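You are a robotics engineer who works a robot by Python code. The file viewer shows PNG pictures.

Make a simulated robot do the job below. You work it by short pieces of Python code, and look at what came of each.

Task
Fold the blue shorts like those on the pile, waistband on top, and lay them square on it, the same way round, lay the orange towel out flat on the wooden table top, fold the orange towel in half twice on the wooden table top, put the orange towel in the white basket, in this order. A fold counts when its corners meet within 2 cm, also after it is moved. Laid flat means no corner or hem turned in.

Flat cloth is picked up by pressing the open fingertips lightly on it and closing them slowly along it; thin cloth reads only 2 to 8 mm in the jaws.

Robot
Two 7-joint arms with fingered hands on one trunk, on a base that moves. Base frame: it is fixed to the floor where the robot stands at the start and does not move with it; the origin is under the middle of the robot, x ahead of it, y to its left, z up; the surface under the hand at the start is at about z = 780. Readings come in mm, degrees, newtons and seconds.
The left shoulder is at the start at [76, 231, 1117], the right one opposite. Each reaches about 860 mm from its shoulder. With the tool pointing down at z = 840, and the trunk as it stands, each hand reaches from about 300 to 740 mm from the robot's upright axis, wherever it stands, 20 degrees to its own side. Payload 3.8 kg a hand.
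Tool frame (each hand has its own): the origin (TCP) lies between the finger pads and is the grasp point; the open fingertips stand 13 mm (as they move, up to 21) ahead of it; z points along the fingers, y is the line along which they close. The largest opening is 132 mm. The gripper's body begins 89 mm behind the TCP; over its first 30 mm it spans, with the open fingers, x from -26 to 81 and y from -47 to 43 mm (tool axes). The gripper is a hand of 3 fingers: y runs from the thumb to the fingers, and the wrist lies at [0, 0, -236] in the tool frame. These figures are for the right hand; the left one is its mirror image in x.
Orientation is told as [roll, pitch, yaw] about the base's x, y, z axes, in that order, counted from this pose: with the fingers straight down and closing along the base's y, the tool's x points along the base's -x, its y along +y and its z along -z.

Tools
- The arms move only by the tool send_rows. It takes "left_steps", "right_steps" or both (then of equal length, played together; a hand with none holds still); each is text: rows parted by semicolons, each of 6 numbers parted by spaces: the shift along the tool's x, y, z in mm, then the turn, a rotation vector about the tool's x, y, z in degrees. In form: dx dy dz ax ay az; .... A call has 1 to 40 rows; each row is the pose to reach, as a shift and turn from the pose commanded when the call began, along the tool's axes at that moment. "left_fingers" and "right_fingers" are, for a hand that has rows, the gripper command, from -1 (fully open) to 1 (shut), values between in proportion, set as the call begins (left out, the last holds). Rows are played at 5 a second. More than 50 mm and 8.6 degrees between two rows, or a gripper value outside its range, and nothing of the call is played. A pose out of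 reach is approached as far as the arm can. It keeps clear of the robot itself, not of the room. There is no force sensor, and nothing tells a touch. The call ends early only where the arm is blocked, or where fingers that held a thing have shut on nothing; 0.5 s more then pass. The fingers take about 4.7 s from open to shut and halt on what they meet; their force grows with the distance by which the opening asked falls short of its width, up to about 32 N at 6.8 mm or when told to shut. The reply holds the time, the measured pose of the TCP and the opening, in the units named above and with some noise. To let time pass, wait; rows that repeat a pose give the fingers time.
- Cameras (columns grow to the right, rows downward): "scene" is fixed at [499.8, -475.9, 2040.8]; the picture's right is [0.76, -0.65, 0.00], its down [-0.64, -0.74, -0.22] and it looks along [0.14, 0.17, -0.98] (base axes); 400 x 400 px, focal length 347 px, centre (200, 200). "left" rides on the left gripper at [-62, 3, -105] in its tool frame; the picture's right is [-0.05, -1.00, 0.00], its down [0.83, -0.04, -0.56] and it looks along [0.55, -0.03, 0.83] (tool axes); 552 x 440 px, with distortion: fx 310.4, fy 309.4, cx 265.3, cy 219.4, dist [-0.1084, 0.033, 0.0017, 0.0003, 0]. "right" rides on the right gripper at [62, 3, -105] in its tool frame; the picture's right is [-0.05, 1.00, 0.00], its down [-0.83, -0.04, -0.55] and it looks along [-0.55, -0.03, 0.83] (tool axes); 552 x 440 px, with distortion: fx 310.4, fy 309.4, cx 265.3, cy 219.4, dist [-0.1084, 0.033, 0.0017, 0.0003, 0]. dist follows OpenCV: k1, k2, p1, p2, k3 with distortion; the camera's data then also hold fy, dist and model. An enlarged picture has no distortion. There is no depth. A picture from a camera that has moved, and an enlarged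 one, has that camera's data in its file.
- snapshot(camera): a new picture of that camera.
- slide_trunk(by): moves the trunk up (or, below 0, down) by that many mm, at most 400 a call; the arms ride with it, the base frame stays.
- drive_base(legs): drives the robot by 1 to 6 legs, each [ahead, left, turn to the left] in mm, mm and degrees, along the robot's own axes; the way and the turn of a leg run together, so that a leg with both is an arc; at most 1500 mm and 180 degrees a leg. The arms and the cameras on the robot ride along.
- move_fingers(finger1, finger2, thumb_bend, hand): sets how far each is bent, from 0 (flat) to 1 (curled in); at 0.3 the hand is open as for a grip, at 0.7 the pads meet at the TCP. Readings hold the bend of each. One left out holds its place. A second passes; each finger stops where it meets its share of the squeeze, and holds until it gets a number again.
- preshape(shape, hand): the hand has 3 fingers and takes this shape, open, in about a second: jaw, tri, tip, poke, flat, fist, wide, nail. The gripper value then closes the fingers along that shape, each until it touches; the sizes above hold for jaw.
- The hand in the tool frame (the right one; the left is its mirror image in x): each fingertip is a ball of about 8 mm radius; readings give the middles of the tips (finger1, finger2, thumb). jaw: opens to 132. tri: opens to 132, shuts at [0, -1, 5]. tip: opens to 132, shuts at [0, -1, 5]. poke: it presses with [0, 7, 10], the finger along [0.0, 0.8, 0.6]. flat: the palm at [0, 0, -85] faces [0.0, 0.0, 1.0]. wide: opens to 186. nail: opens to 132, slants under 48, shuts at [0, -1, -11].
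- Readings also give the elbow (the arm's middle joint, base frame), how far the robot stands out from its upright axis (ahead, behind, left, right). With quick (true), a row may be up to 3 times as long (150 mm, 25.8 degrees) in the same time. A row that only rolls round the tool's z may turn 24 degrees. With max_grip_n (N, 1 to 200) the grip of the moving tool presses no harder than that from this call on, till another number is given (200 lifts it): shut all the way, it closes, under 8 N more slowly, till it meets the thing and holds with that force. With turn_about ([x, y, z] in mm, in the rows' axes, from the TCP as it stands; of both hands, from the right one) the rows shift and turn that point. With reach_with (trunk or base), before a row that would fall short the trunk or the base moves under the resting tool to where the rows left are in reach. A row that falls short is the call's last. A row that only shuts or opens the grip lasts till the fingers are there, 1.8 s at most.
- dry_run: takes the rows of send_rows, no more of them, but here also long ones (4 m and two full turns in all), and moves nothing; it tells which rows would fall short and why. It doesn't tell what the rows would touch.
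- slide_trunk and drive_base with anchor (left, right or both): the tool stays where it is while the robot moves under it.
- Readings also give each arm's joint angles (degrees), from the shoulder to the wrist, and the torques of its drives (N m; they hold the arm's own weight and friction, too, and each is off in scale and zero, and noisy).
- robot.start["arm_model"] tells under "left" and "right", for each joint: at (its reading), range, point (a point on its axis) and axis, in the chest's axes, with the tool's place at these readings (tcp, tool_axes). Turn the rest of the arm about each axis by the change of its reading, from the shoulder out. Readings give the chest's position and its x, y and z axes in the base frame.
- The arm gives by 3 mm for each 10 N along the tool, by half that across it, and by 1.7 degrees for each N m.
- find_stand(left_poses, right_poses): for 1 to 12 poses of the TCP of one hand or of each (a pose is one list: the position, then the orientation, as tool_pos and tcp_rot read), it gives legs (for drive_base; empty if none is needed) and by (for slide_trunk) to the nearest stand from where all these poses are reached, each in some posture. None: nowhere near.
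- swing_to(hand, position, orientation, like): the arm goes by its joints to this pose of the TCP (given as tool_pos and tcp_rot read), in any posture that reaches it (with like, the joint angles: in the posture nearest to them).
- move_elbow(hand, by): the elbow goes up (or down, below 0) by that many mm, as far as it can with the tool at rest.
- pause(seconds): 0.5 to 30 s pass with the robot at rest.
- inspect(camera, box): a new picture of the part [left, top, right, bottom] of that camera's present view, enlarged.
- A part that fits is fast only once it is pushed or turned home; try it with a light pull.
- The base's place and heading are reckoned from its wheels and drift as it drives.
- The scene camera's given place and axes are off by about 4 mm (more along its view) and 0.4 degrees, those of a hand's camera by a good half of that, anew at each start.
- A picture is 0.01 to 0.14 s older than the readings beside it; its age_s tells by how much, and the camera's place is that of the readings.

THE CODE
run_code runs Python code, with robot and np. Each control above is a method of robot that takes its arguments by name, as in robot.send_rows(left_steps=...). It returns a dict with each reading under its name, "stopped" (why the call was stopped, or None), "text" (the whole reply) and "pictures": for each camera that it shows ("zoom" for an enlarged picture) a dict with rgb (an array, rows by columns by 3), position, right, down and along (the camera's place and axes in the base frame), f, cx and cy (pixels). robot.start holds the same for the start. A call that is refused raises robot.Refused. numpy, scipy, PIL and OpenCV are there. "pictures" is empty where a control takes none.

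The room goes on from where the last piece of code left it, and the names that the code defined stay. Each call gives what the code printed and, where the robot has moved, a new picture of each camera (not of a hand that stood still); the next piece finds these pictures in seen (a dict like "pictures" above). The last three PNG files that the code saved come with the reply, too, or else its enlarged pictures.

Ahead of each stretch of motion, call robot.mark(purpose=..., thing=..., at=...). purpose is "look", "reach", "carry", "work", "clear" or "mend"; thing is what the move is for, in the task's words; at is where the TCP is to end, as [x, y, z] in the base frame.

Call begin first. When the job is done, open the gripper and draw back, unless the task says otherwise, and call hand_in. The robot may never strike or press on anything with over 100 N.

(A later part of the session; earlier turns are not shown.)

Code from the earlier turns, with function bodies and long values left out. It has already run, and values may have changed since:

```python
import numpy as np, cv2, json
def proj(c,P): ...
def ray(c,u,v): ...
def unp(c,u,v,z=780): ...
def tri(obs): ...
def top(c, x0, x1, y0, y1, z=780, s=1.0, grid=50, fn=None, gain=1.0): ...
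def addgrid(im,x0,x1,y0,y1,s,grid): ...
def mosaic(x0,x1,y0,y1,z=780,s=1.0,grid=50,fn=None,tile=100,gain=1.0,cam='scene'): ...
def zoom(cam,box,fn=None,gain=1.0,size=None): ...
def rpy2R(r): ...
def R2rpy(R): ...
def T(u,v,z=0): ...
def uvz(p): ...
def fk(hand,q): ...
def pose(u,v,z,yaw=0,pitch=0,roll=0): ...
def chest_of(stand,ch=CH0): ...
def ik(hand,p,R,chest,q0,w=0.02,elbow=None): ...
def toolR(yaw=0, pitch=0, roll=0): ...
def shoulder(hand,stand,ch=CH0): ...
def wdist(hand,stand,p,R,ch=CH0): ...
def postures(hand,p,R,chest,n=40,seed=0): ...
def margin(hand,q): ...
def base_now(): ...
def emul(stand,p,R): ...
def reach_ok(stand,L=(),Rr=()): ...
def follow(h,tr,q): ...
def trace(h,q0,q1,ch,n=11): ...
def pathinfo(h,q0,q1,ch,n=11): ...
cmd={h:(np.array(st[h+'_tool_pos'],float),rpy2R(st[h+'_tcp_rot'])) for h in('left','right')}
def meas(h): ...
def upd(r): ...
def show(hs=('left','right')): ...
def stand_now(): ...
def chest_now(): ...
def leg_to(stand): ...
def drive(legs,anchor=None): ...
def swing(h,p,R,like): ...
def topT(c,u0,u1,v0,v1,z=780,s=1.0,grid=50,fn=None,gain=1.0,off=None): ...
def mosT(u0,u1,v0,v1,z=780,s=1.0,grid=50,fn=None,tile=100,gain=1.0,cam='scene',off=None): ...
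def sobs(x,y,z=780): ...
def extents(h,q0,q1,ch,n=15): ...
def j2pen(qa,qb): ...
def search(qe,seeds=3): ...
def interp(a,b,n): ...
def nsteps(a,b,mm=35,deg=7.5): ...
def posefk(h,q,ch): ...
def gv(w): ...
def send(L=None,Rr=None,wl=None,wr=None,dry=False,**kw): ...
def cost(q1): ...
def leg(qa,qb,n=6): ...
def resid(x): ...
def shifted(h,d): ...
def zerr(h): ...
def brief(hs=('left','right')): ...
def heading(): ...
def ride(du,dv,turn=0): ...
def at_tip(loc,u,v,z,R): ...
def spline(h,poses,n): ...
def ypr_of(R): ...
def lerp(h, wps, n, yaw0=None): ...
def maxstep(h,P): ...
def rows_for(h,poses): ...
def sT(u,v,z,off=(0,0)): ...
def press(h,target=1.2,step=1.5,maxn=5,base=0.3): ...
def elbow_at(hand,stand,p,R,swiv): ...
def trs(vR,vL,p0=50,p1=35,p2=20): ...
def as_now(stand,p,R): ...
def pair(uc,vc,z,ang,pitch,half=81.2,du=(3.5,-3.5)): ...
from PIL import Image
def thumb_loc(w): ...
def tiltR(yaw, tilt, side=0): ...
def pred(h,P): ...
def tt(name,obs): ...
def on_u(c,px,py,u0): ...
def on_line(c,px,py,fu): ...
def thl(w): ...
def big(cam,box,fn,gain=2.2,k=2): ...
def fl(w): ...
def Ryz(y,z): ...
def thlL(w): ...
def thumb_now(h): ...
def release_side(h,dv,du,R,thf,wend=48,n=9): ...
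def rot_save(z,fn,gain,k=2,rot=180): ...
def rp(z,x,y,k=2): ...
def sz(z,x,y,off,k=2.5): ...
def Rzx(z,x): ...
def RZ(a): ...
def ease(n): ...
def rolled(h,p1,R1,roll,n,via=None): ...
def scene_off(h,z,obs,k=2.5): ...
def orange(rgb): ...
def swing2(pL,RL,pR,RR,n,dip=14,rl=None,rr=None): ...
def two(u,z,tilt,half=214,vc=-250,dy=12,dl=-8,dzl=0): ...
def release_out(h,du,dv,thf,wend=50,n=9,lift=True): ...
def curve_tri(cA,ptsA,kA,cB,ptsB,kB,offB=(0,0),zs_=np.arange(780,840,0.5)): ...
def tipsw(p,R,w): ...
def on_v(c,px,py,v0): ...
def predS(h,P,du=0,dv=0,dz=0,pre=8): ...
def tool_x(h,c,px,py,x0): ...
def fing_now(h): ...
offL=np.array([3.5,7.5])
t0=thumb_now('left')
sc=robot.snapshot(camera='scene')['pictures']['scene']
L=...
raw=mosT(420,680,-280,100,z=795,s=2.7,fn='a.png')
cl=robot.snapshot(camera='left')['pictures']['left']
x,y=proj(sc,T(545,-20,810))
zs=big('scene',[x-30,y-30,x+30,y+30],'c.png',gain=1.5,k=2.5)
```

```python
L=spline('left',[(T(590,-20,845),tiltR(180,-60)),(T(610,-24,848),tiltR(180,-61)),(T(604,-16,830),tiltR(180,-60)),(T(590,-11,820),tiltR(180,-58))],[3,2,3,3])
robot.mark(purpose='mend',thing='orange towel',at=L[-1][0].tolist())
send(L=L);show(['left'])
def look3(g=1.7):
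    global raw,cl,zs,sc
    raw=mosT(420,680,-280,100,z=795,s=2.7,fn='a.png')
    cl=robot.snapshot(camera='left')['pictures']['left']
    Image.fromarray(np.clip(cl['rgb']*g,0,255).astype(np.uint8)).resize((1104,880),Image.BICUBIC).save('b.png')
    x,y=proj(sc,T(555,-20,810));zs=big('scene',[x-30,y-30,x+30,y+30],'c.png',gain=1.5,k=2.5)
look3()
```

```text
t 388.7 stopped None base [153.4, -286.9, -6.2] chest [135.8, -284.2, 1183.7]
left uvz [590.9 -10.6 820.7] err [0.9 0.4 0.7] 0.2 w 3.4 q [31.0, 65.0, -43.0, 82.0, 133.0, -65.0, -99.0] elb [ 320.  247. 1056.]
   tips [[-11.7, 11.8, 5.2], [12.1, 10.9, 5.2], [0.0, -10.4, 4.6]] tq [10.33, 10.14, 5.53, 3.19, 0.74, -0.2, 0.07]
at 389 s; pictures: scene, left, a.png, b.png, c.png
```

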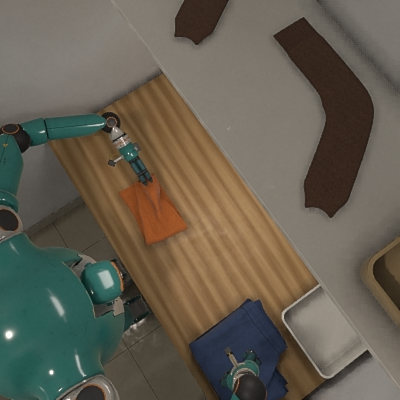

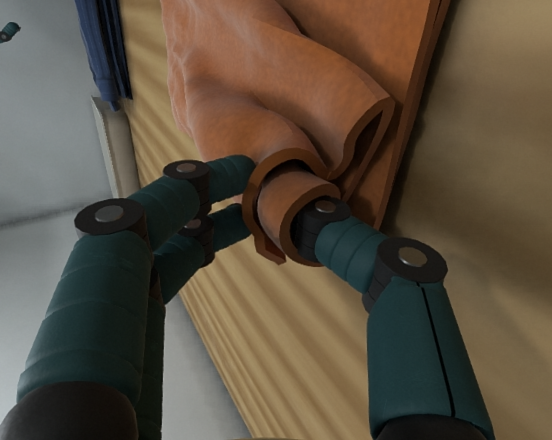

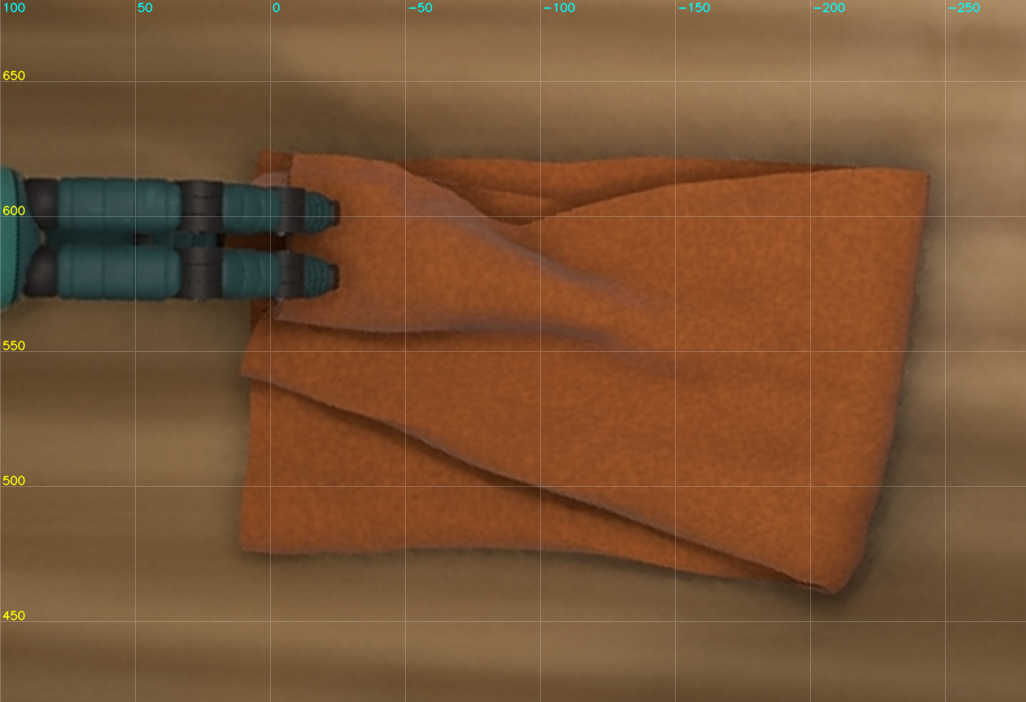

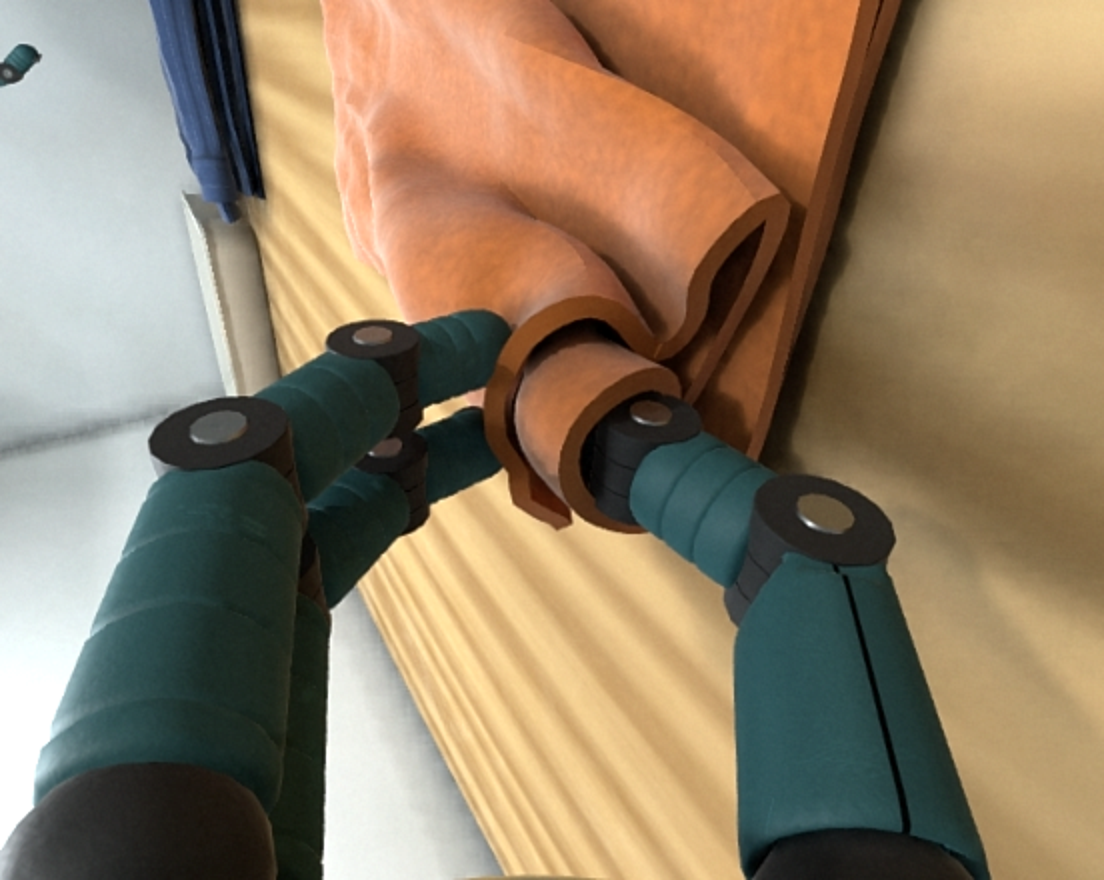

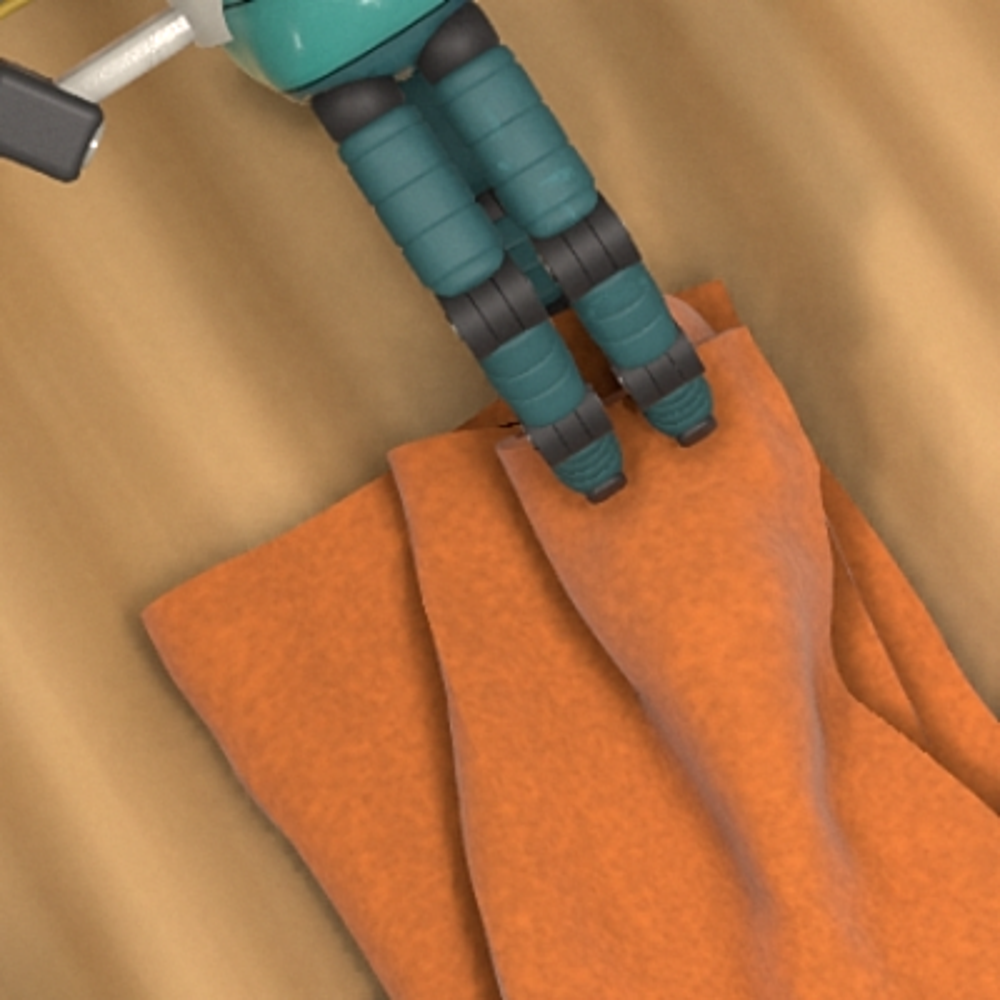

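```python
L=spline('left',[(T(578,-45,880),tiltR(180,-58)),(T(566,-120,945),tiltR(180,-48)),(T(560,-215,962),tiltR(180,-35))],[4,4,4])
robot.mark(purpose='mend',thing='orange towel',at=L[-1][0].tolist())
send(L=L,wl=0);show(['left'])
raw=mosT(420,680,-320,100,z=790,s=2.4,fn='a.png')
cl=robot.snapshot(camera='left')['pictures']['left']
Image.fromarray(np.clip(cl['rgb']*1.5,0,255).astype(np.uint8)).resize((1104,880),Image.BICUBIC).save('b.png')
```

```text
t 391.6 stopped None base [153.4, -287.0, -6.2] chest [136.5, -284.4, 1183.0]
left uvz [ 560.8 -215.   962.6] err [0.8 0.  0.6] 0.1 w 3.3 q [69.0, 62.0, -60.0, 121.0, 95.0, -58.0, -21.0] elb [ 440.  194. 1151.]
   tips [[-11.7, 8.2, 3.9], [11.8, 8.4, 4.1], [0.0, -8.8, 3.2]] tq [12.25, 4.45, 6.7, 2.27, 0.2, 0.65, 0.01]
at 392 s; pictures: scene, left, a.png, b.png
```

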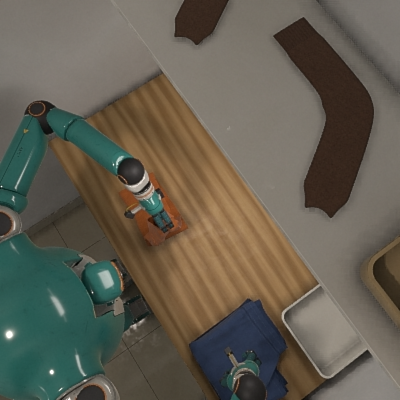

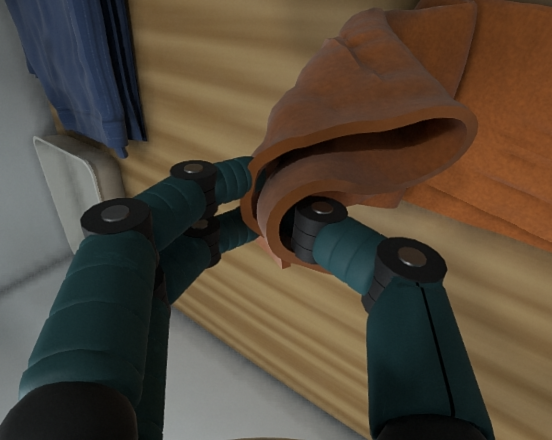

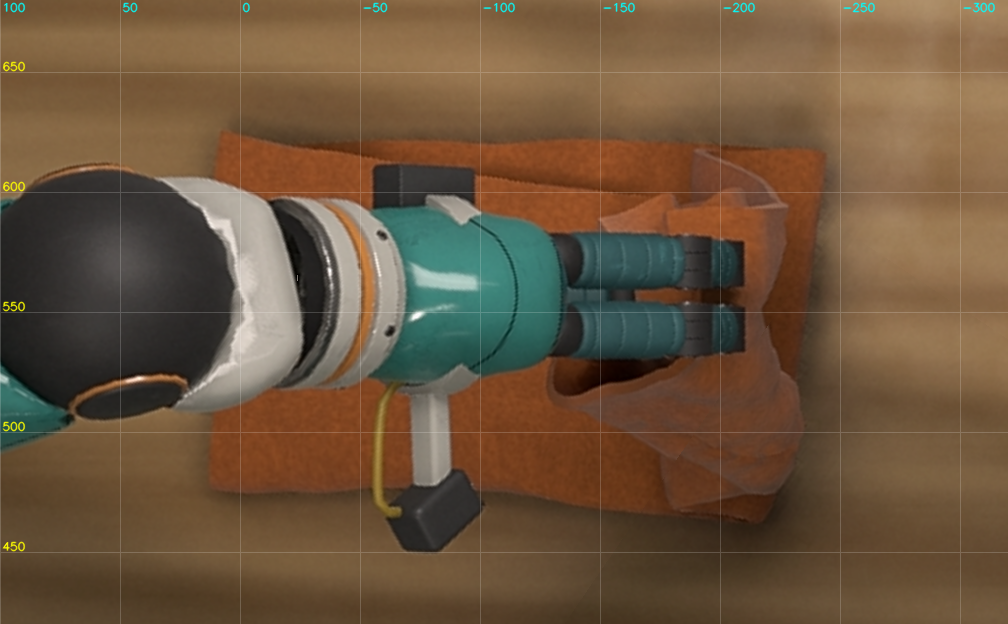

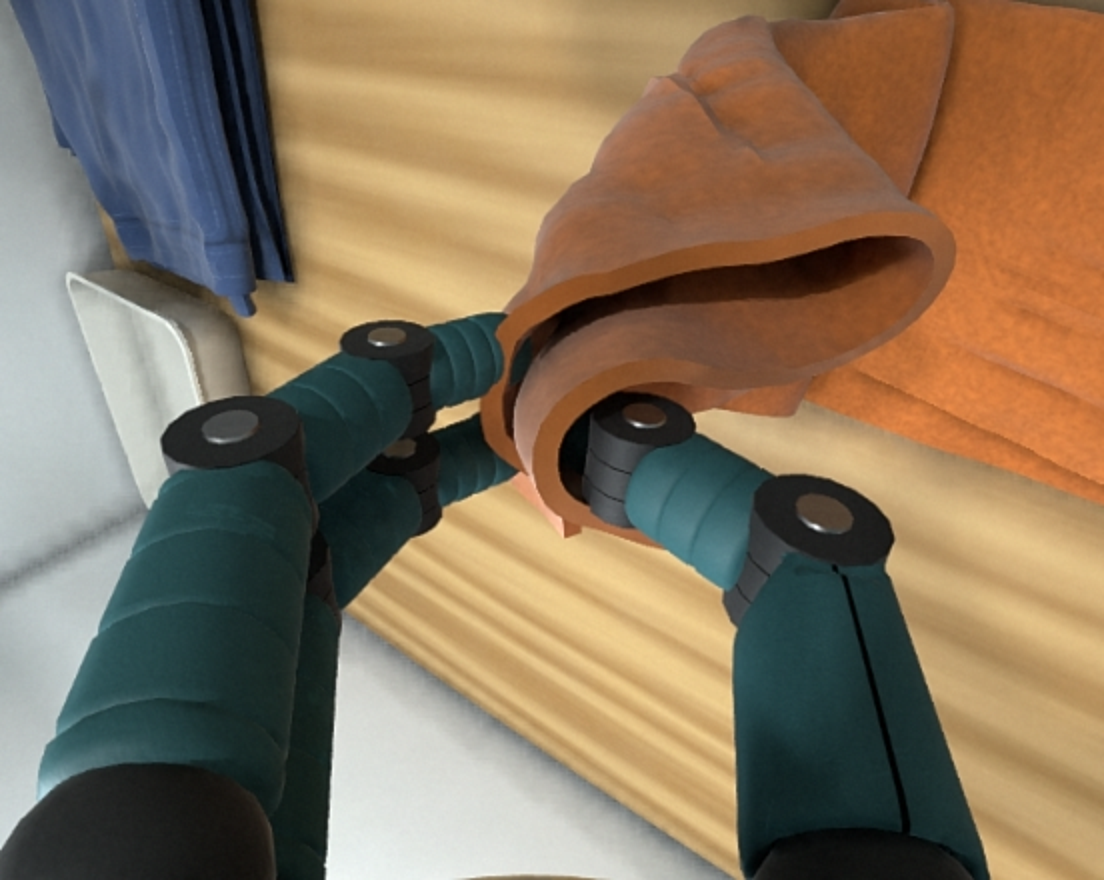

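```python
L=spline('left',[(T(556,-262,984),tiltR(180,-22)),(T(552,-318,968),tiltR(180,-12)),(T(546,-262,948),tiltR(180,-24)),(T(540,-170,940),tiltR(180,-42)),(T(536,-105,918),tiltR(180,-50))],[3,3,3,4,3])
print(maxstep('left',L))
robot.mark(purpose='work',thing='orange towel',at=T(570,-12,821).tolist())
send(L=L);show(['left'])
raw=mosT(420,680,-320,100,z=790,s=2.4,fn='a.png')
cl=robot.snapshot(camera='left')['pictures']['left']
Image.fromarray(np.clip(cl['rgb']*1.5,0,255).astype(np.uint8)).resize((1104,880),Image.BICUBIC).save('b.png')
x,y=proj(sc,T(535,-90,860));zs=big('scene',[x-36,y-36,x+36,y+36],'c.png',gain=1.5,k=2.5)
```

```text
(np.float64(24.3), np.float64(4.5))
t 395.9 stopped None base [153.4, -286.9, -6.2] chest [135.8, -284.1, 1183.3]
left uvz [ 536.4 -104.4  918.8] err [0.4 0.6 0.8] 0.4 w 3.6 q [41.0, 80.0, -50.0, 119.0, 121.0, -46.0, -65.0] elb [ 320.  272. 1142.]
   tips [[-11.7, 8.2, 3.9], [11.8, 8.4, 4.1], [0.0, -8.8, 3.2]] tq [9.54, 7.23, 6.01, 2.54, 0.42, 0.26, 0.16]
at 396 s; pictures: scene, left, a.png, b.png, c.png
```

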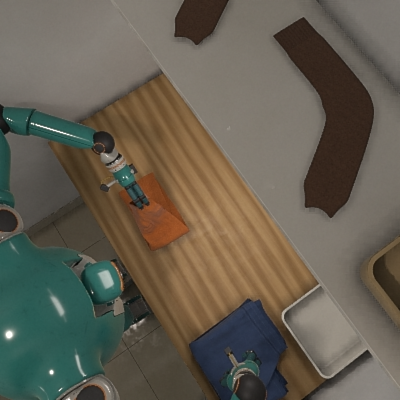

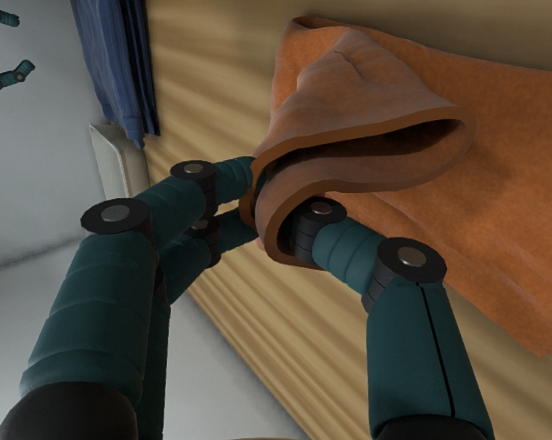

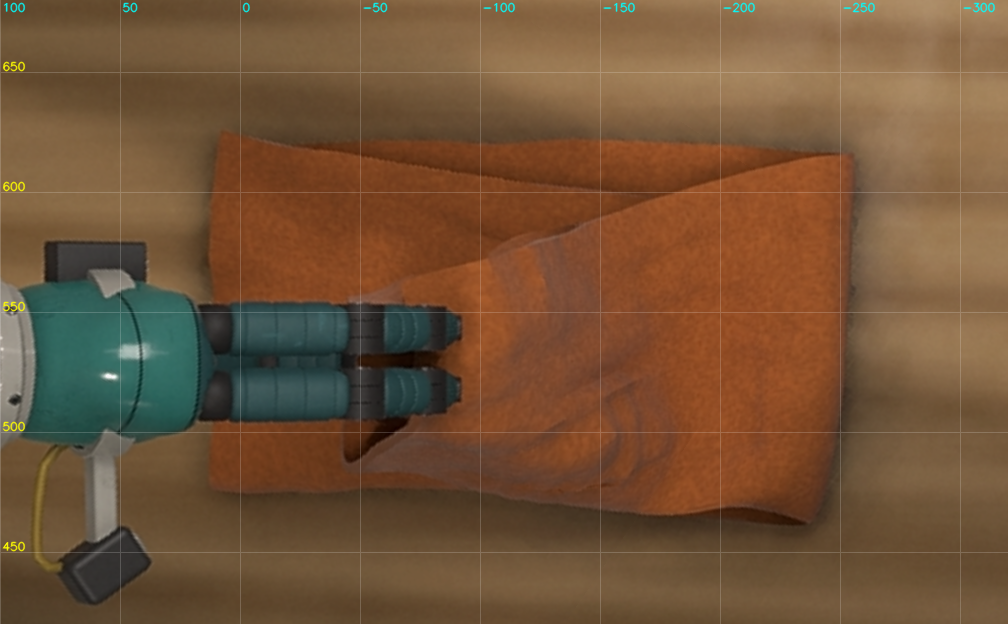

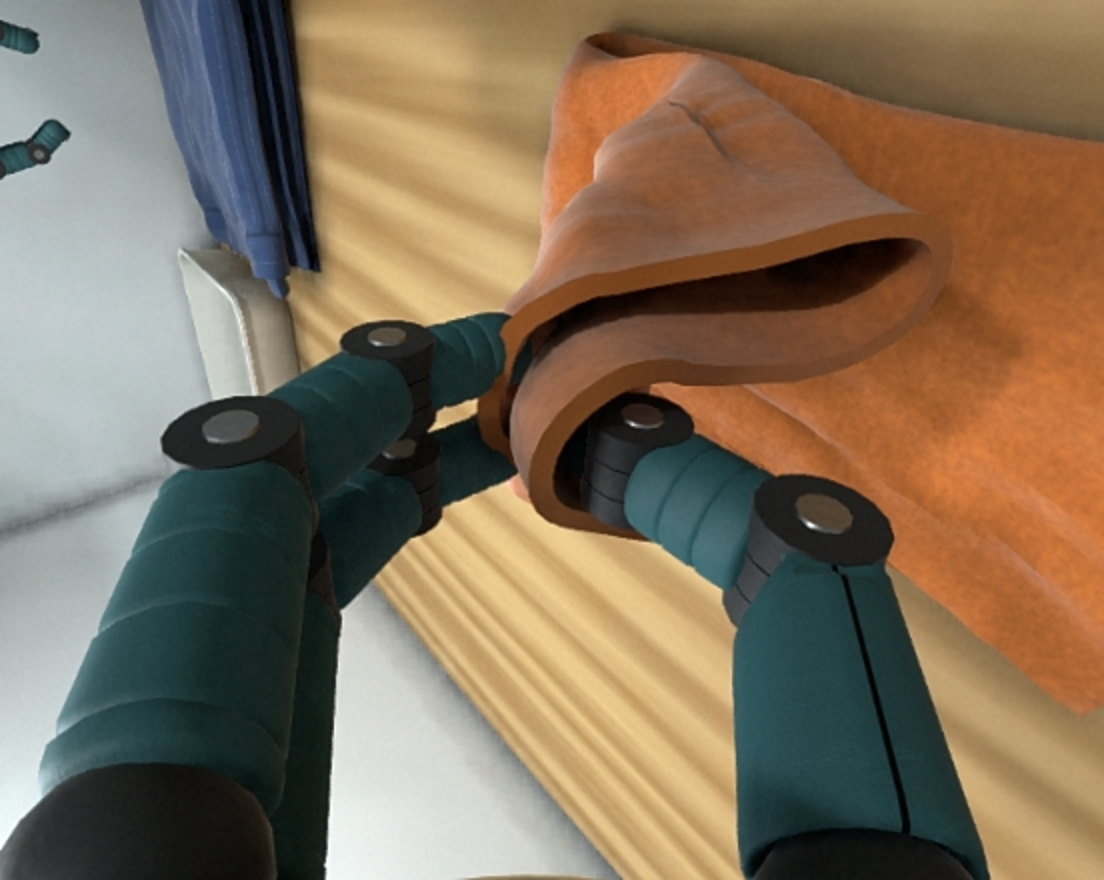

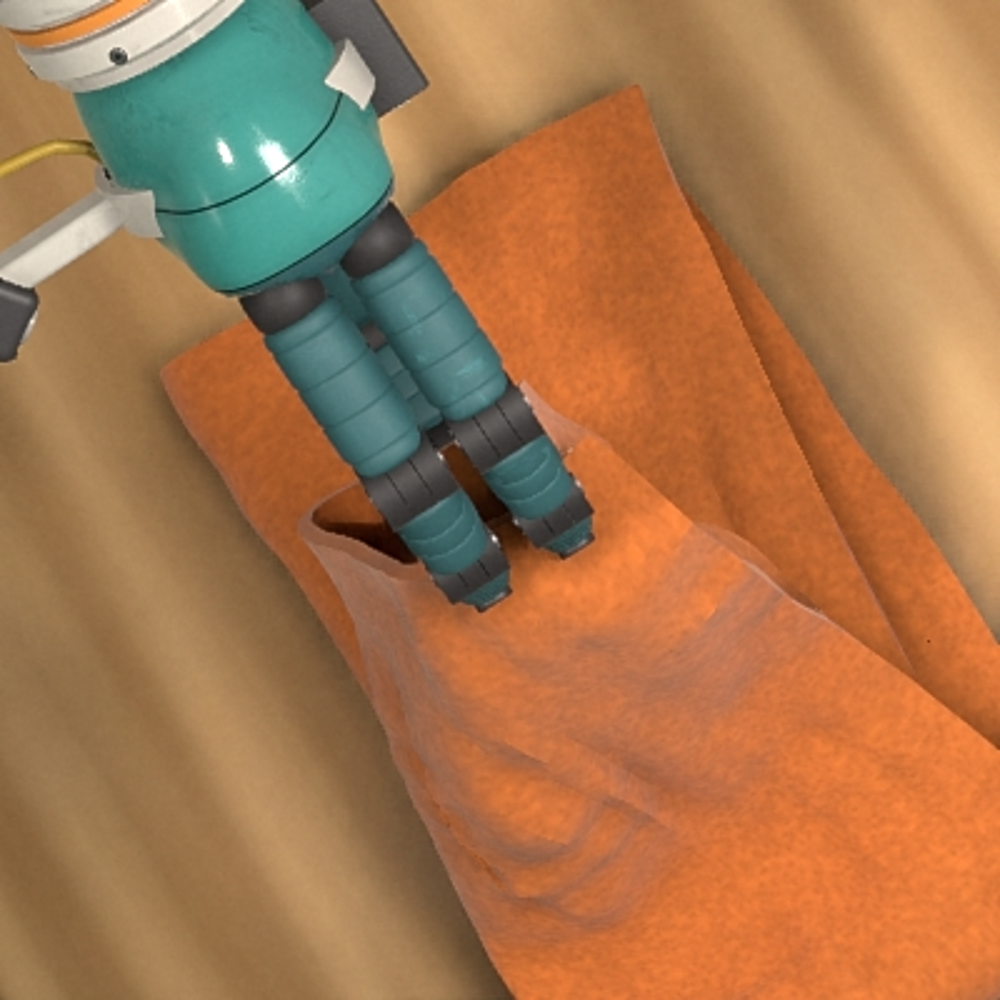

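```python
L=spline('left',[(T(530,-62,893),tiltR(180,-57)),(T(522,-38,864),tiltR(180,-61)),(T(534,-30,848),tiltR(180,-61)@RZ(8)),(T(556,-19,835),tiltR(180,-60)@RZ(22)),(T(571,-12,823),tiltR(180,-58)@RZ(22))],[3,3,2,3,3])
print(maxstep('left',L))
send(L=L);show(['left'])
look3()
```

```text
(np.float64(18.5), np.float64(4.7))
t 399.5 stopped None base [153.4, -286.9, -6.2] chest [135.3, -284.1, 1183.8]
left uvz [572.  -12.1 822.9] err [ 1.  -0.1 -0.1] 0.1 w 3.6 q [27.0, 67.0, -41.0, 87.0, 133.0, -63.0, -120.0] elb [ 303.  255. 1061.]
   tips [[-11.7, 8.2, 3.9], [11.8, 8.4, 4.1], [0.0, -6.6, 3.1]] tq [9.76, 10.79, 6.1, 2.76, 0.63, 0.05, 0.02]
at 400 s; pictures: scene, left, a.png, b.png, c.png
```

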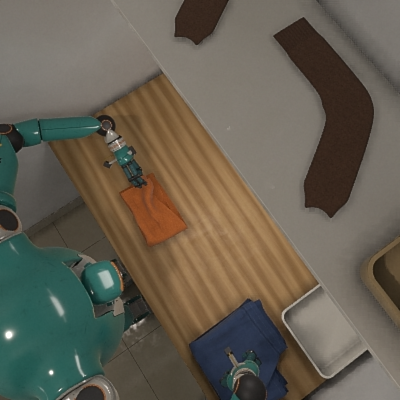

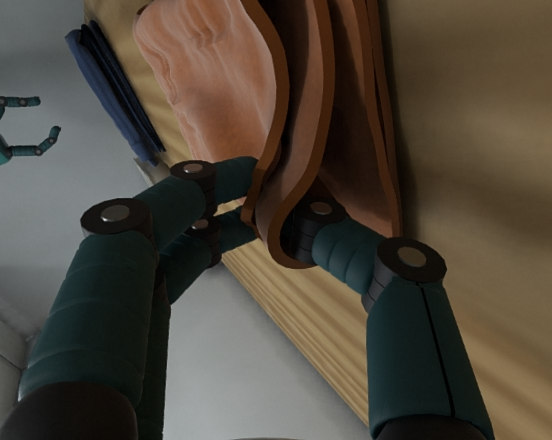

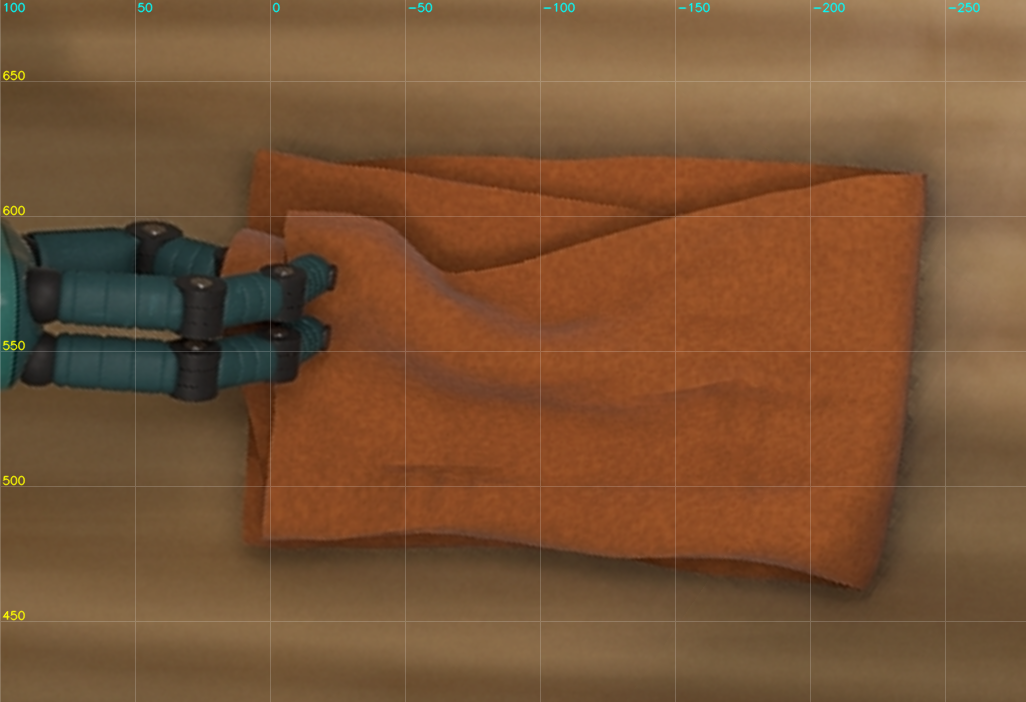

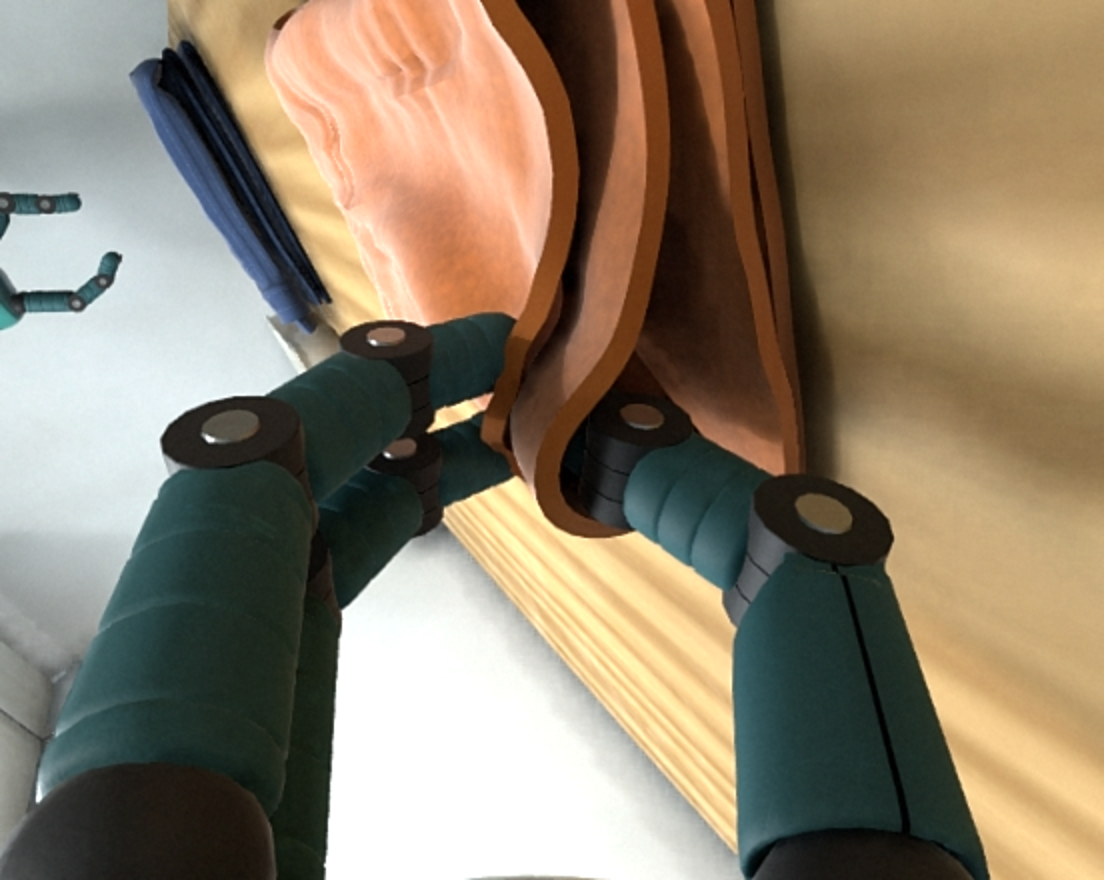

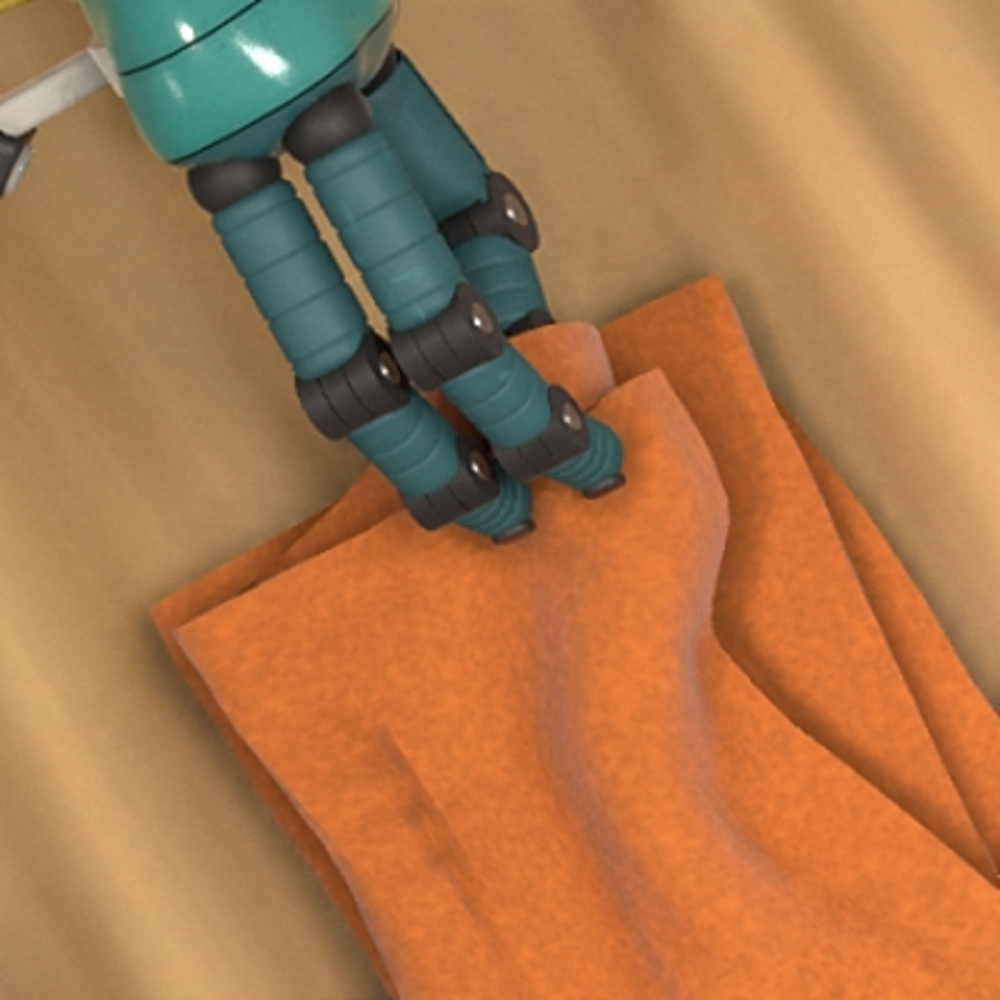

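```python
RP=tiltR(-45,-35)
R_=spline('right',[(T(480,-450,950),tiltR(-78,-12)),(T(470,-200,910),tiltR(-58,-28)),at_tip(thl(2),482,-60,850,RP),at_tip(thl(2),498,-38,816,RP),at_tip(thl(2),500,-36,803.5,RP)],[6,6,5,3,3])
print(maxstep('right',R_));pred('right',R_)
r=robot.dry_run(right_steps=rows_for('right',R_));print(r['text'])
def hand_pts(h,p,R,w):
    s=1 if h=='right' else -1;P=[]
    for x in(-12,12):
        for y,z in((w/2+8,5),(w/2+27,-12),(w/4+42,-40),(38,-65),(32,-90)): P.append((x,y,z,11))
    for y,z in((w/2+8,5),(w/2+27,-12),(w/4+42,-40),(38,-65),(32,-90)): P.append((0,-y,z,11))
    P+=[(0,0,-110,45),(0,0,-150,42),(0,0,-190,42),(0,0,-236,48),(66*s,3,-110,22),(45*s,3,-115,12),(-45*s,0,-115,20)]
    P=np.array(P,float);return p+P[:,:3]@R.T,P[:,3]
def gap(pl,wl,pr,wr):
    A,ra=hand_pts('left',*pl,wl);B,rb=hand_pts('right',*pr,wr);return round((np.linalg.norm(A[:,None]-B[None],axis=-1)-ra[:,None]-rb[None]).min(),1)
print([gap(cmd['left'],2,p,2) for p in R_[-10:]])
```

```text
(np.float64(45.0), np.float64(4.3))
right [ 504. -643.  955.] [ 80. 104. -82. 129.  95. -70.  40.] 0.0 elb [ 265. -812. 1280.]
right [ 489. -529.  953.] [  33.   62.  -14.  141.   77. -112.   58.] 3.0 elb [ 335. -774. 1058.]
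right [ 476. -409.  947.] [  54.   47.  -41.  141.   68. -112.   73.] 26.8 elb [ 437. -688. 1054.]
right [ 470. -277.  927.] [  62.   28.  -61.  140.   48. -111.   80.] 0.0 elb [ 479. -580. 1033.]
right [ 471. -165.  901.] [  66.   14.  -72.  126.   35. -102.   75.] 0.0 elb [ 487. -498. 1028.]
right [481. -73. 870.] [ 68.   4. -77. 109.  29. -88.  69.] 0.0 elb [ 479. -443. 1027.]
right [499. -38. 834.] [ 68.   1. -80.  98.  27. -79.  65.] 0.0 elb [ 470. -425. 1020.]
right [504. -33. 815.] [ 67.   0. -81.  94.  26. -75.  64.] 0.0 elb [ 465. -422. 1014.]
right [504. -32. 813.] [ 67.  -0. -81.  94.  26. -75.  64.] 0.0 elb [ 464. -422. 1013.]
right hand would fall short: row 5, 6, 7, 8, 9, 10, 11, 12, 13, 14, 15, 16, 17, 18, 19, 20, 21, 22, 23 (row 5: joint 4, 6 at its end (1 is at the shoulder); short by 10.0 mm and 1.0 degrees; another posture of the arm reaches the last pose; with reach_with the robot looks for a place from which the rows are in reach)
right fingertips at the last pose, as now bent (base frame): [[512.0, -62.0, 826.0], [527.0, -81.0, 826.0], [478.0, -104.0, 791.0]]
[np.float64(111.6), np.float64(83.8), np.float64(61.9), np.float64(44.2), np.float64(31.6), np.float64(18.0), np.float64(11.1), np.float64(9.5), np.float64(9.2), np.float64(9.4)]
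at 400 s; pictures: scene
```

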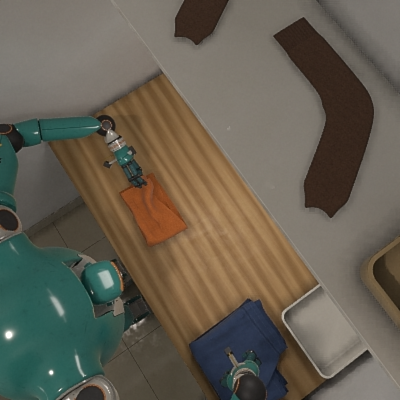

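```python
RP=tiltR(-45,-38)
R_=spline('right',[(T(565,-480,935),tiltR(-80,-5)),(T(530,-230,895),tiltR(-60,-22)),at_tip(thl(2),484,-70,848,RP),at_tip(thl(2),496,-44,818,RP),at_tip(thl(2),498,-42,804,RP)],[6,6,5,3,3])
print(maxstep('right',R_),[gap(cmd['left'],2,p,2) for p in R_[-8:]]);pred('right',R_)
r=robot.dry_run(right_steps=rows_for('right',R_));print(r['text'])
if r['text'].startswith('every row'):
    robot.mark(purpose='work',thing='orange towel',at=R_[-1][0].tolist())
    send(Rr=R_,wr=2);show();look3()
    cr=robot.snapshot(camera='right')['pictures']['right']
```

```text
(np.float64(45.1), np.float64(4.4)) [np.float64(61.2), np.float64(50.3), np.float64(39.1), np.float64(26.3), np.float64(18.5), np.float64(16.5), np.float64(15.7), np.float64(15.9)]
right [ 526. -650.  953.] [ 80. 101. -82. 123.  97. -72.  38.] 0.0 elb [ 284. -810. 1274.]
right [ 562. -551.  943.] [ 84.  84. -81. 124.  91. -74.  52.] 0.0 elb [ 368. -781. 1251.]
right [ 560. -441.  930.] [ 86.  68. -81. 128.  82. -74.  66.] 0.0 elb [ 440. -729. 1228.]
right [ 543. -311.  910.] [ 87.  46. -83. 128.  66. -76.  80.] 0.0 elb [ 506. -633. 1193.]
right [ 522. -192.  888.] [ 88.  26. -87. 121.  52. -77.  86.] 0.0 elb [ 530. -526. 1158.]
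right [492. -86. 866.] [ 87.  10. -91. 111.  38. -74.  88.] 0.0 elb [ 518. -440. 1125.]
right [496. -45. 836.] [ 85.   4. -94. 102.  32. -69.  86.] 0.0 elb [ 505. -413. 1104.]
right [502. -39. 817.] [ 84.   2. -95.  98.  30. -66.  85.] 0.0 elb [ 500. -408. 1093.]
right [502. -39. 813.] [ 83.   2. -96.  97.  30. -66.  85.] 0.0 elb [ 500. -408. 1091.]
every row is in reach
right fingertips at the last pose, as now bent (base frame): [[508.0, -69.0, 828.0], [523.0, -88.0, 828.0], [476.0, -110.0, 790.0]]
t 404.7 stopped None base [153.4, -286.9, -6.2] chest [136.3, -284.2, 1183.0]
left uvz [571.9 -12.  823.2] err [ 0.9 -0.   0.2] 0.1 w 3.6 q [27.0, 68.0, -41.0, 87.0, 133.0, -63.0, -120.0] elb [ 303.  256. 1061.]
   tips [[-11.7, 8.2, 3.9], [11.8, 8.4, 4.1], [0.0, -6.6, 3.1]] tq [9.55, 10.03, 6.09, 2.88, 0.74, -0.08, 0.01]
right uvz [501.8 -39.  812.6] err [-0.  -0.3 -0.8] 0.2 w 0.0 q [85.0, 2.0, -97.0, 98.0, 30.0, -66.0, 87.0] elb [ 502. -406. 1096.]
   tips [[12.1, 0.1, 2.4], [-12.0, -0.7, 2.8], [-0.5, 0.7, -0.7]] tq [13.88, 1.36, 5.47, 1.21, -0.27, 0.15, 0.0]
at 405 s; pictures: scene, right, a.png, b.png, c.png
```

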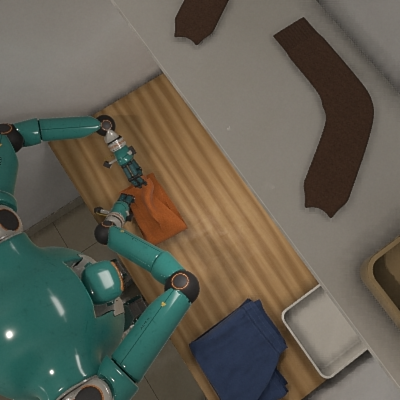

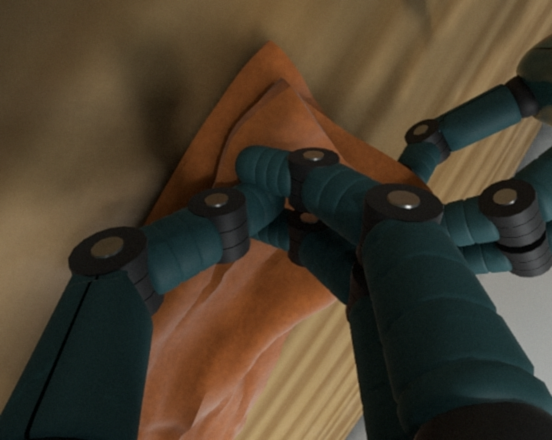

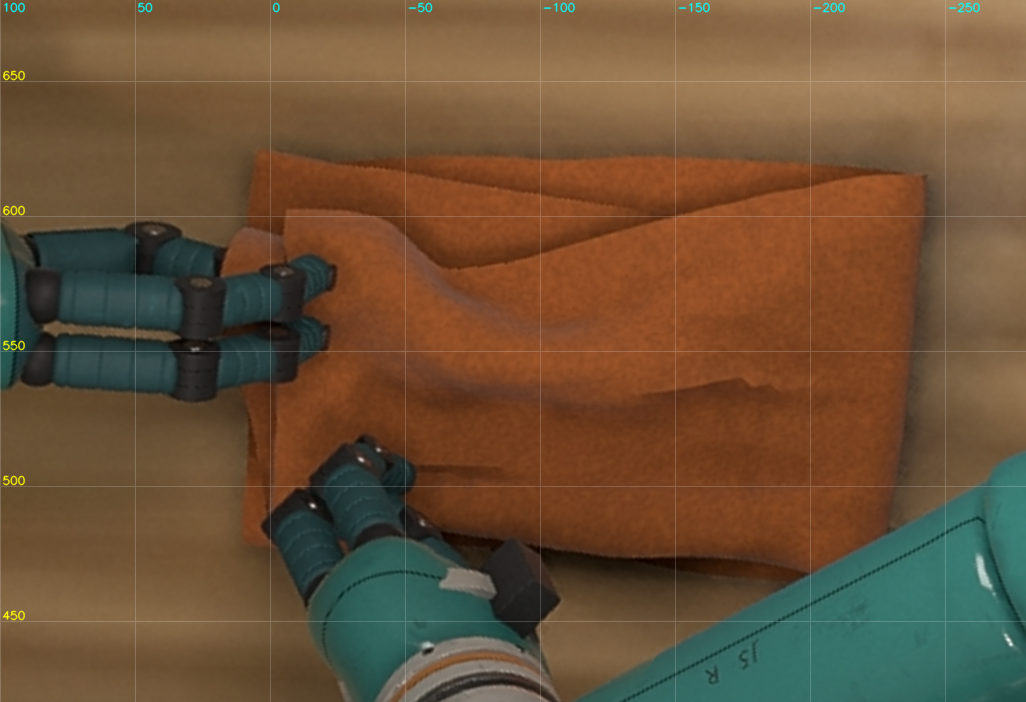

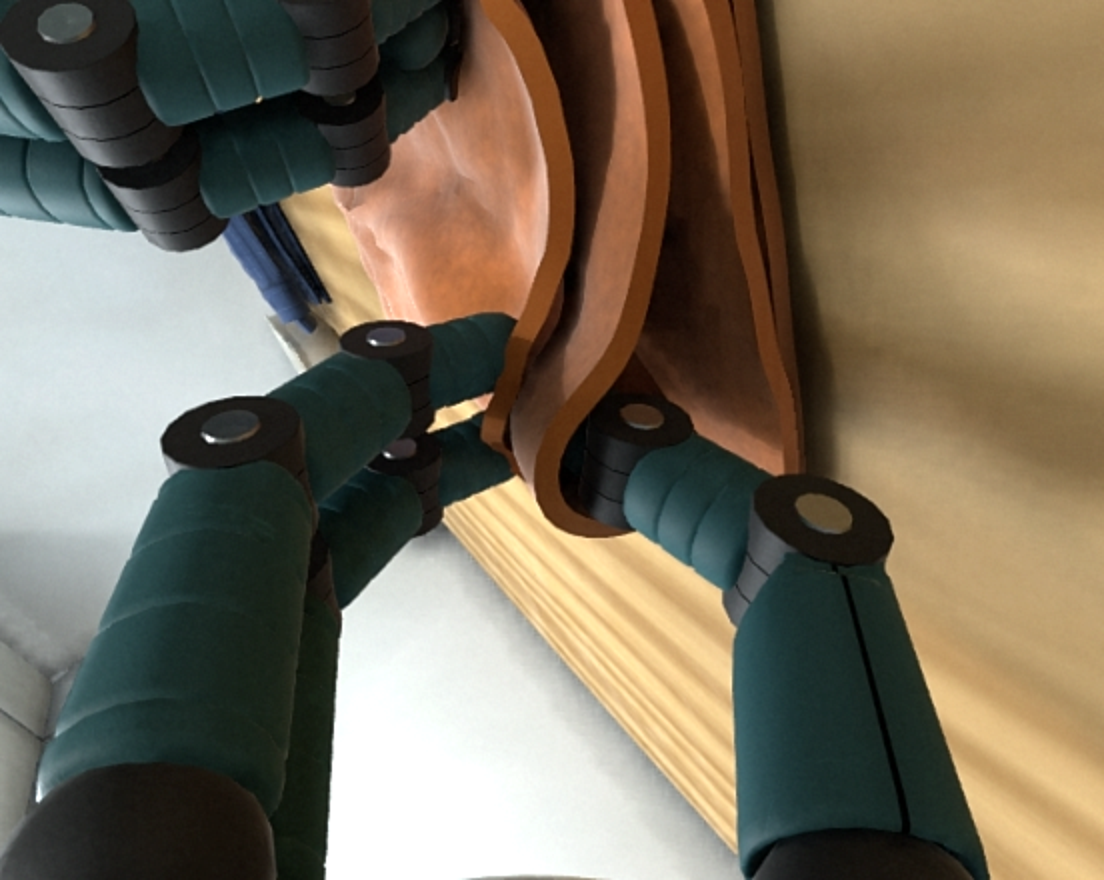

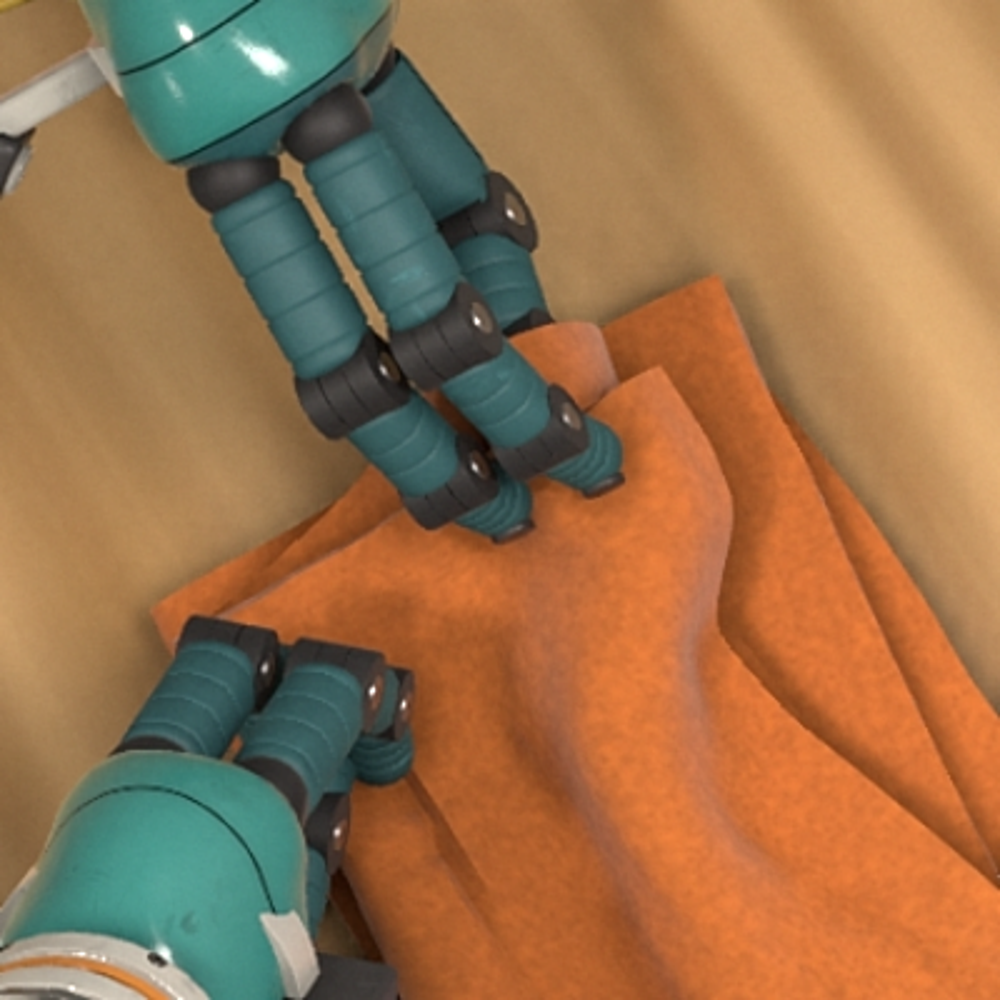

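```python
t0=thumb_now('left');print(t0);L=[]
for i in range(1,13):
    w=min(28,2+5.6*i);u=np.interp(i,[0,3,12],[t0[0],t0[0]+1,608]);v=np.interp(i,[0,3,7,12],[t0[1],t0[1],-21,-19]);z=np.interp(i,[0,3,8,12],[t0[2],812,813,808])
    L.append(at_tip(thlL(w),u,v,z,tiltR(180,-58)@RZ(np.interp(i,[0,2,9],[22,20,0]))))
R_=[shifted('right',(0,0,-d)) for d in (4,7,8.5)]
print([gap(p,28,R_[-1],2) for p in L[:6]])
robot.mark(purpose='work',thing='orange towel',at=L[-1][0].tolist())
send(L=L,Rr=R_,wl=28);show();look3()
```

```text
[573.47240352 -11.38615403 816.16769336]
[np.float64(10.0), np.float64(9.7), np.float64(10.7), np.float64(15.0), np.float64(20.7), np.float64(27.2)]
t 407.6 stopped None base [153.4, -286.9, -6.2] chest [135.7, -284.2, 1183.4]
left uvz [609.  -27.4 830.2] err [0.8 0.  0.6] 0.2 w 29.6 q [36.0, 65.0, -47.0, 81.0, 135.0, -63.0, -98.0] elb [ 339.  241. 1063.]
   tips [[-11.8, 21.8, 5.9], [11.8, 21.8, 5.0], [0.2, -24.5, 4.3]] tq [11.52, 9.6, 5.71, 3.05, 0.65, -0.08, 0.12]
right uvz [501.  -39.  804.9] err [-0.8 -0.3 -0. ] 0.2 w 0.0 q [84.0, 2.0, -97.0, 97.0, 29.0, -65.0, 87.0] elb [ 499. -405. 1091.]
   tips [[11.7, -1.4, 1.5], [-12.0, -0.7, 2.8], [0.2, 0.5, 0.1]] tq [13.41, 1.2, 4.75, 1.06, -0.09, 0.16, 0.0]
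at 408 s; pictures: scene, right, left, a.png, b.png, c.png
```

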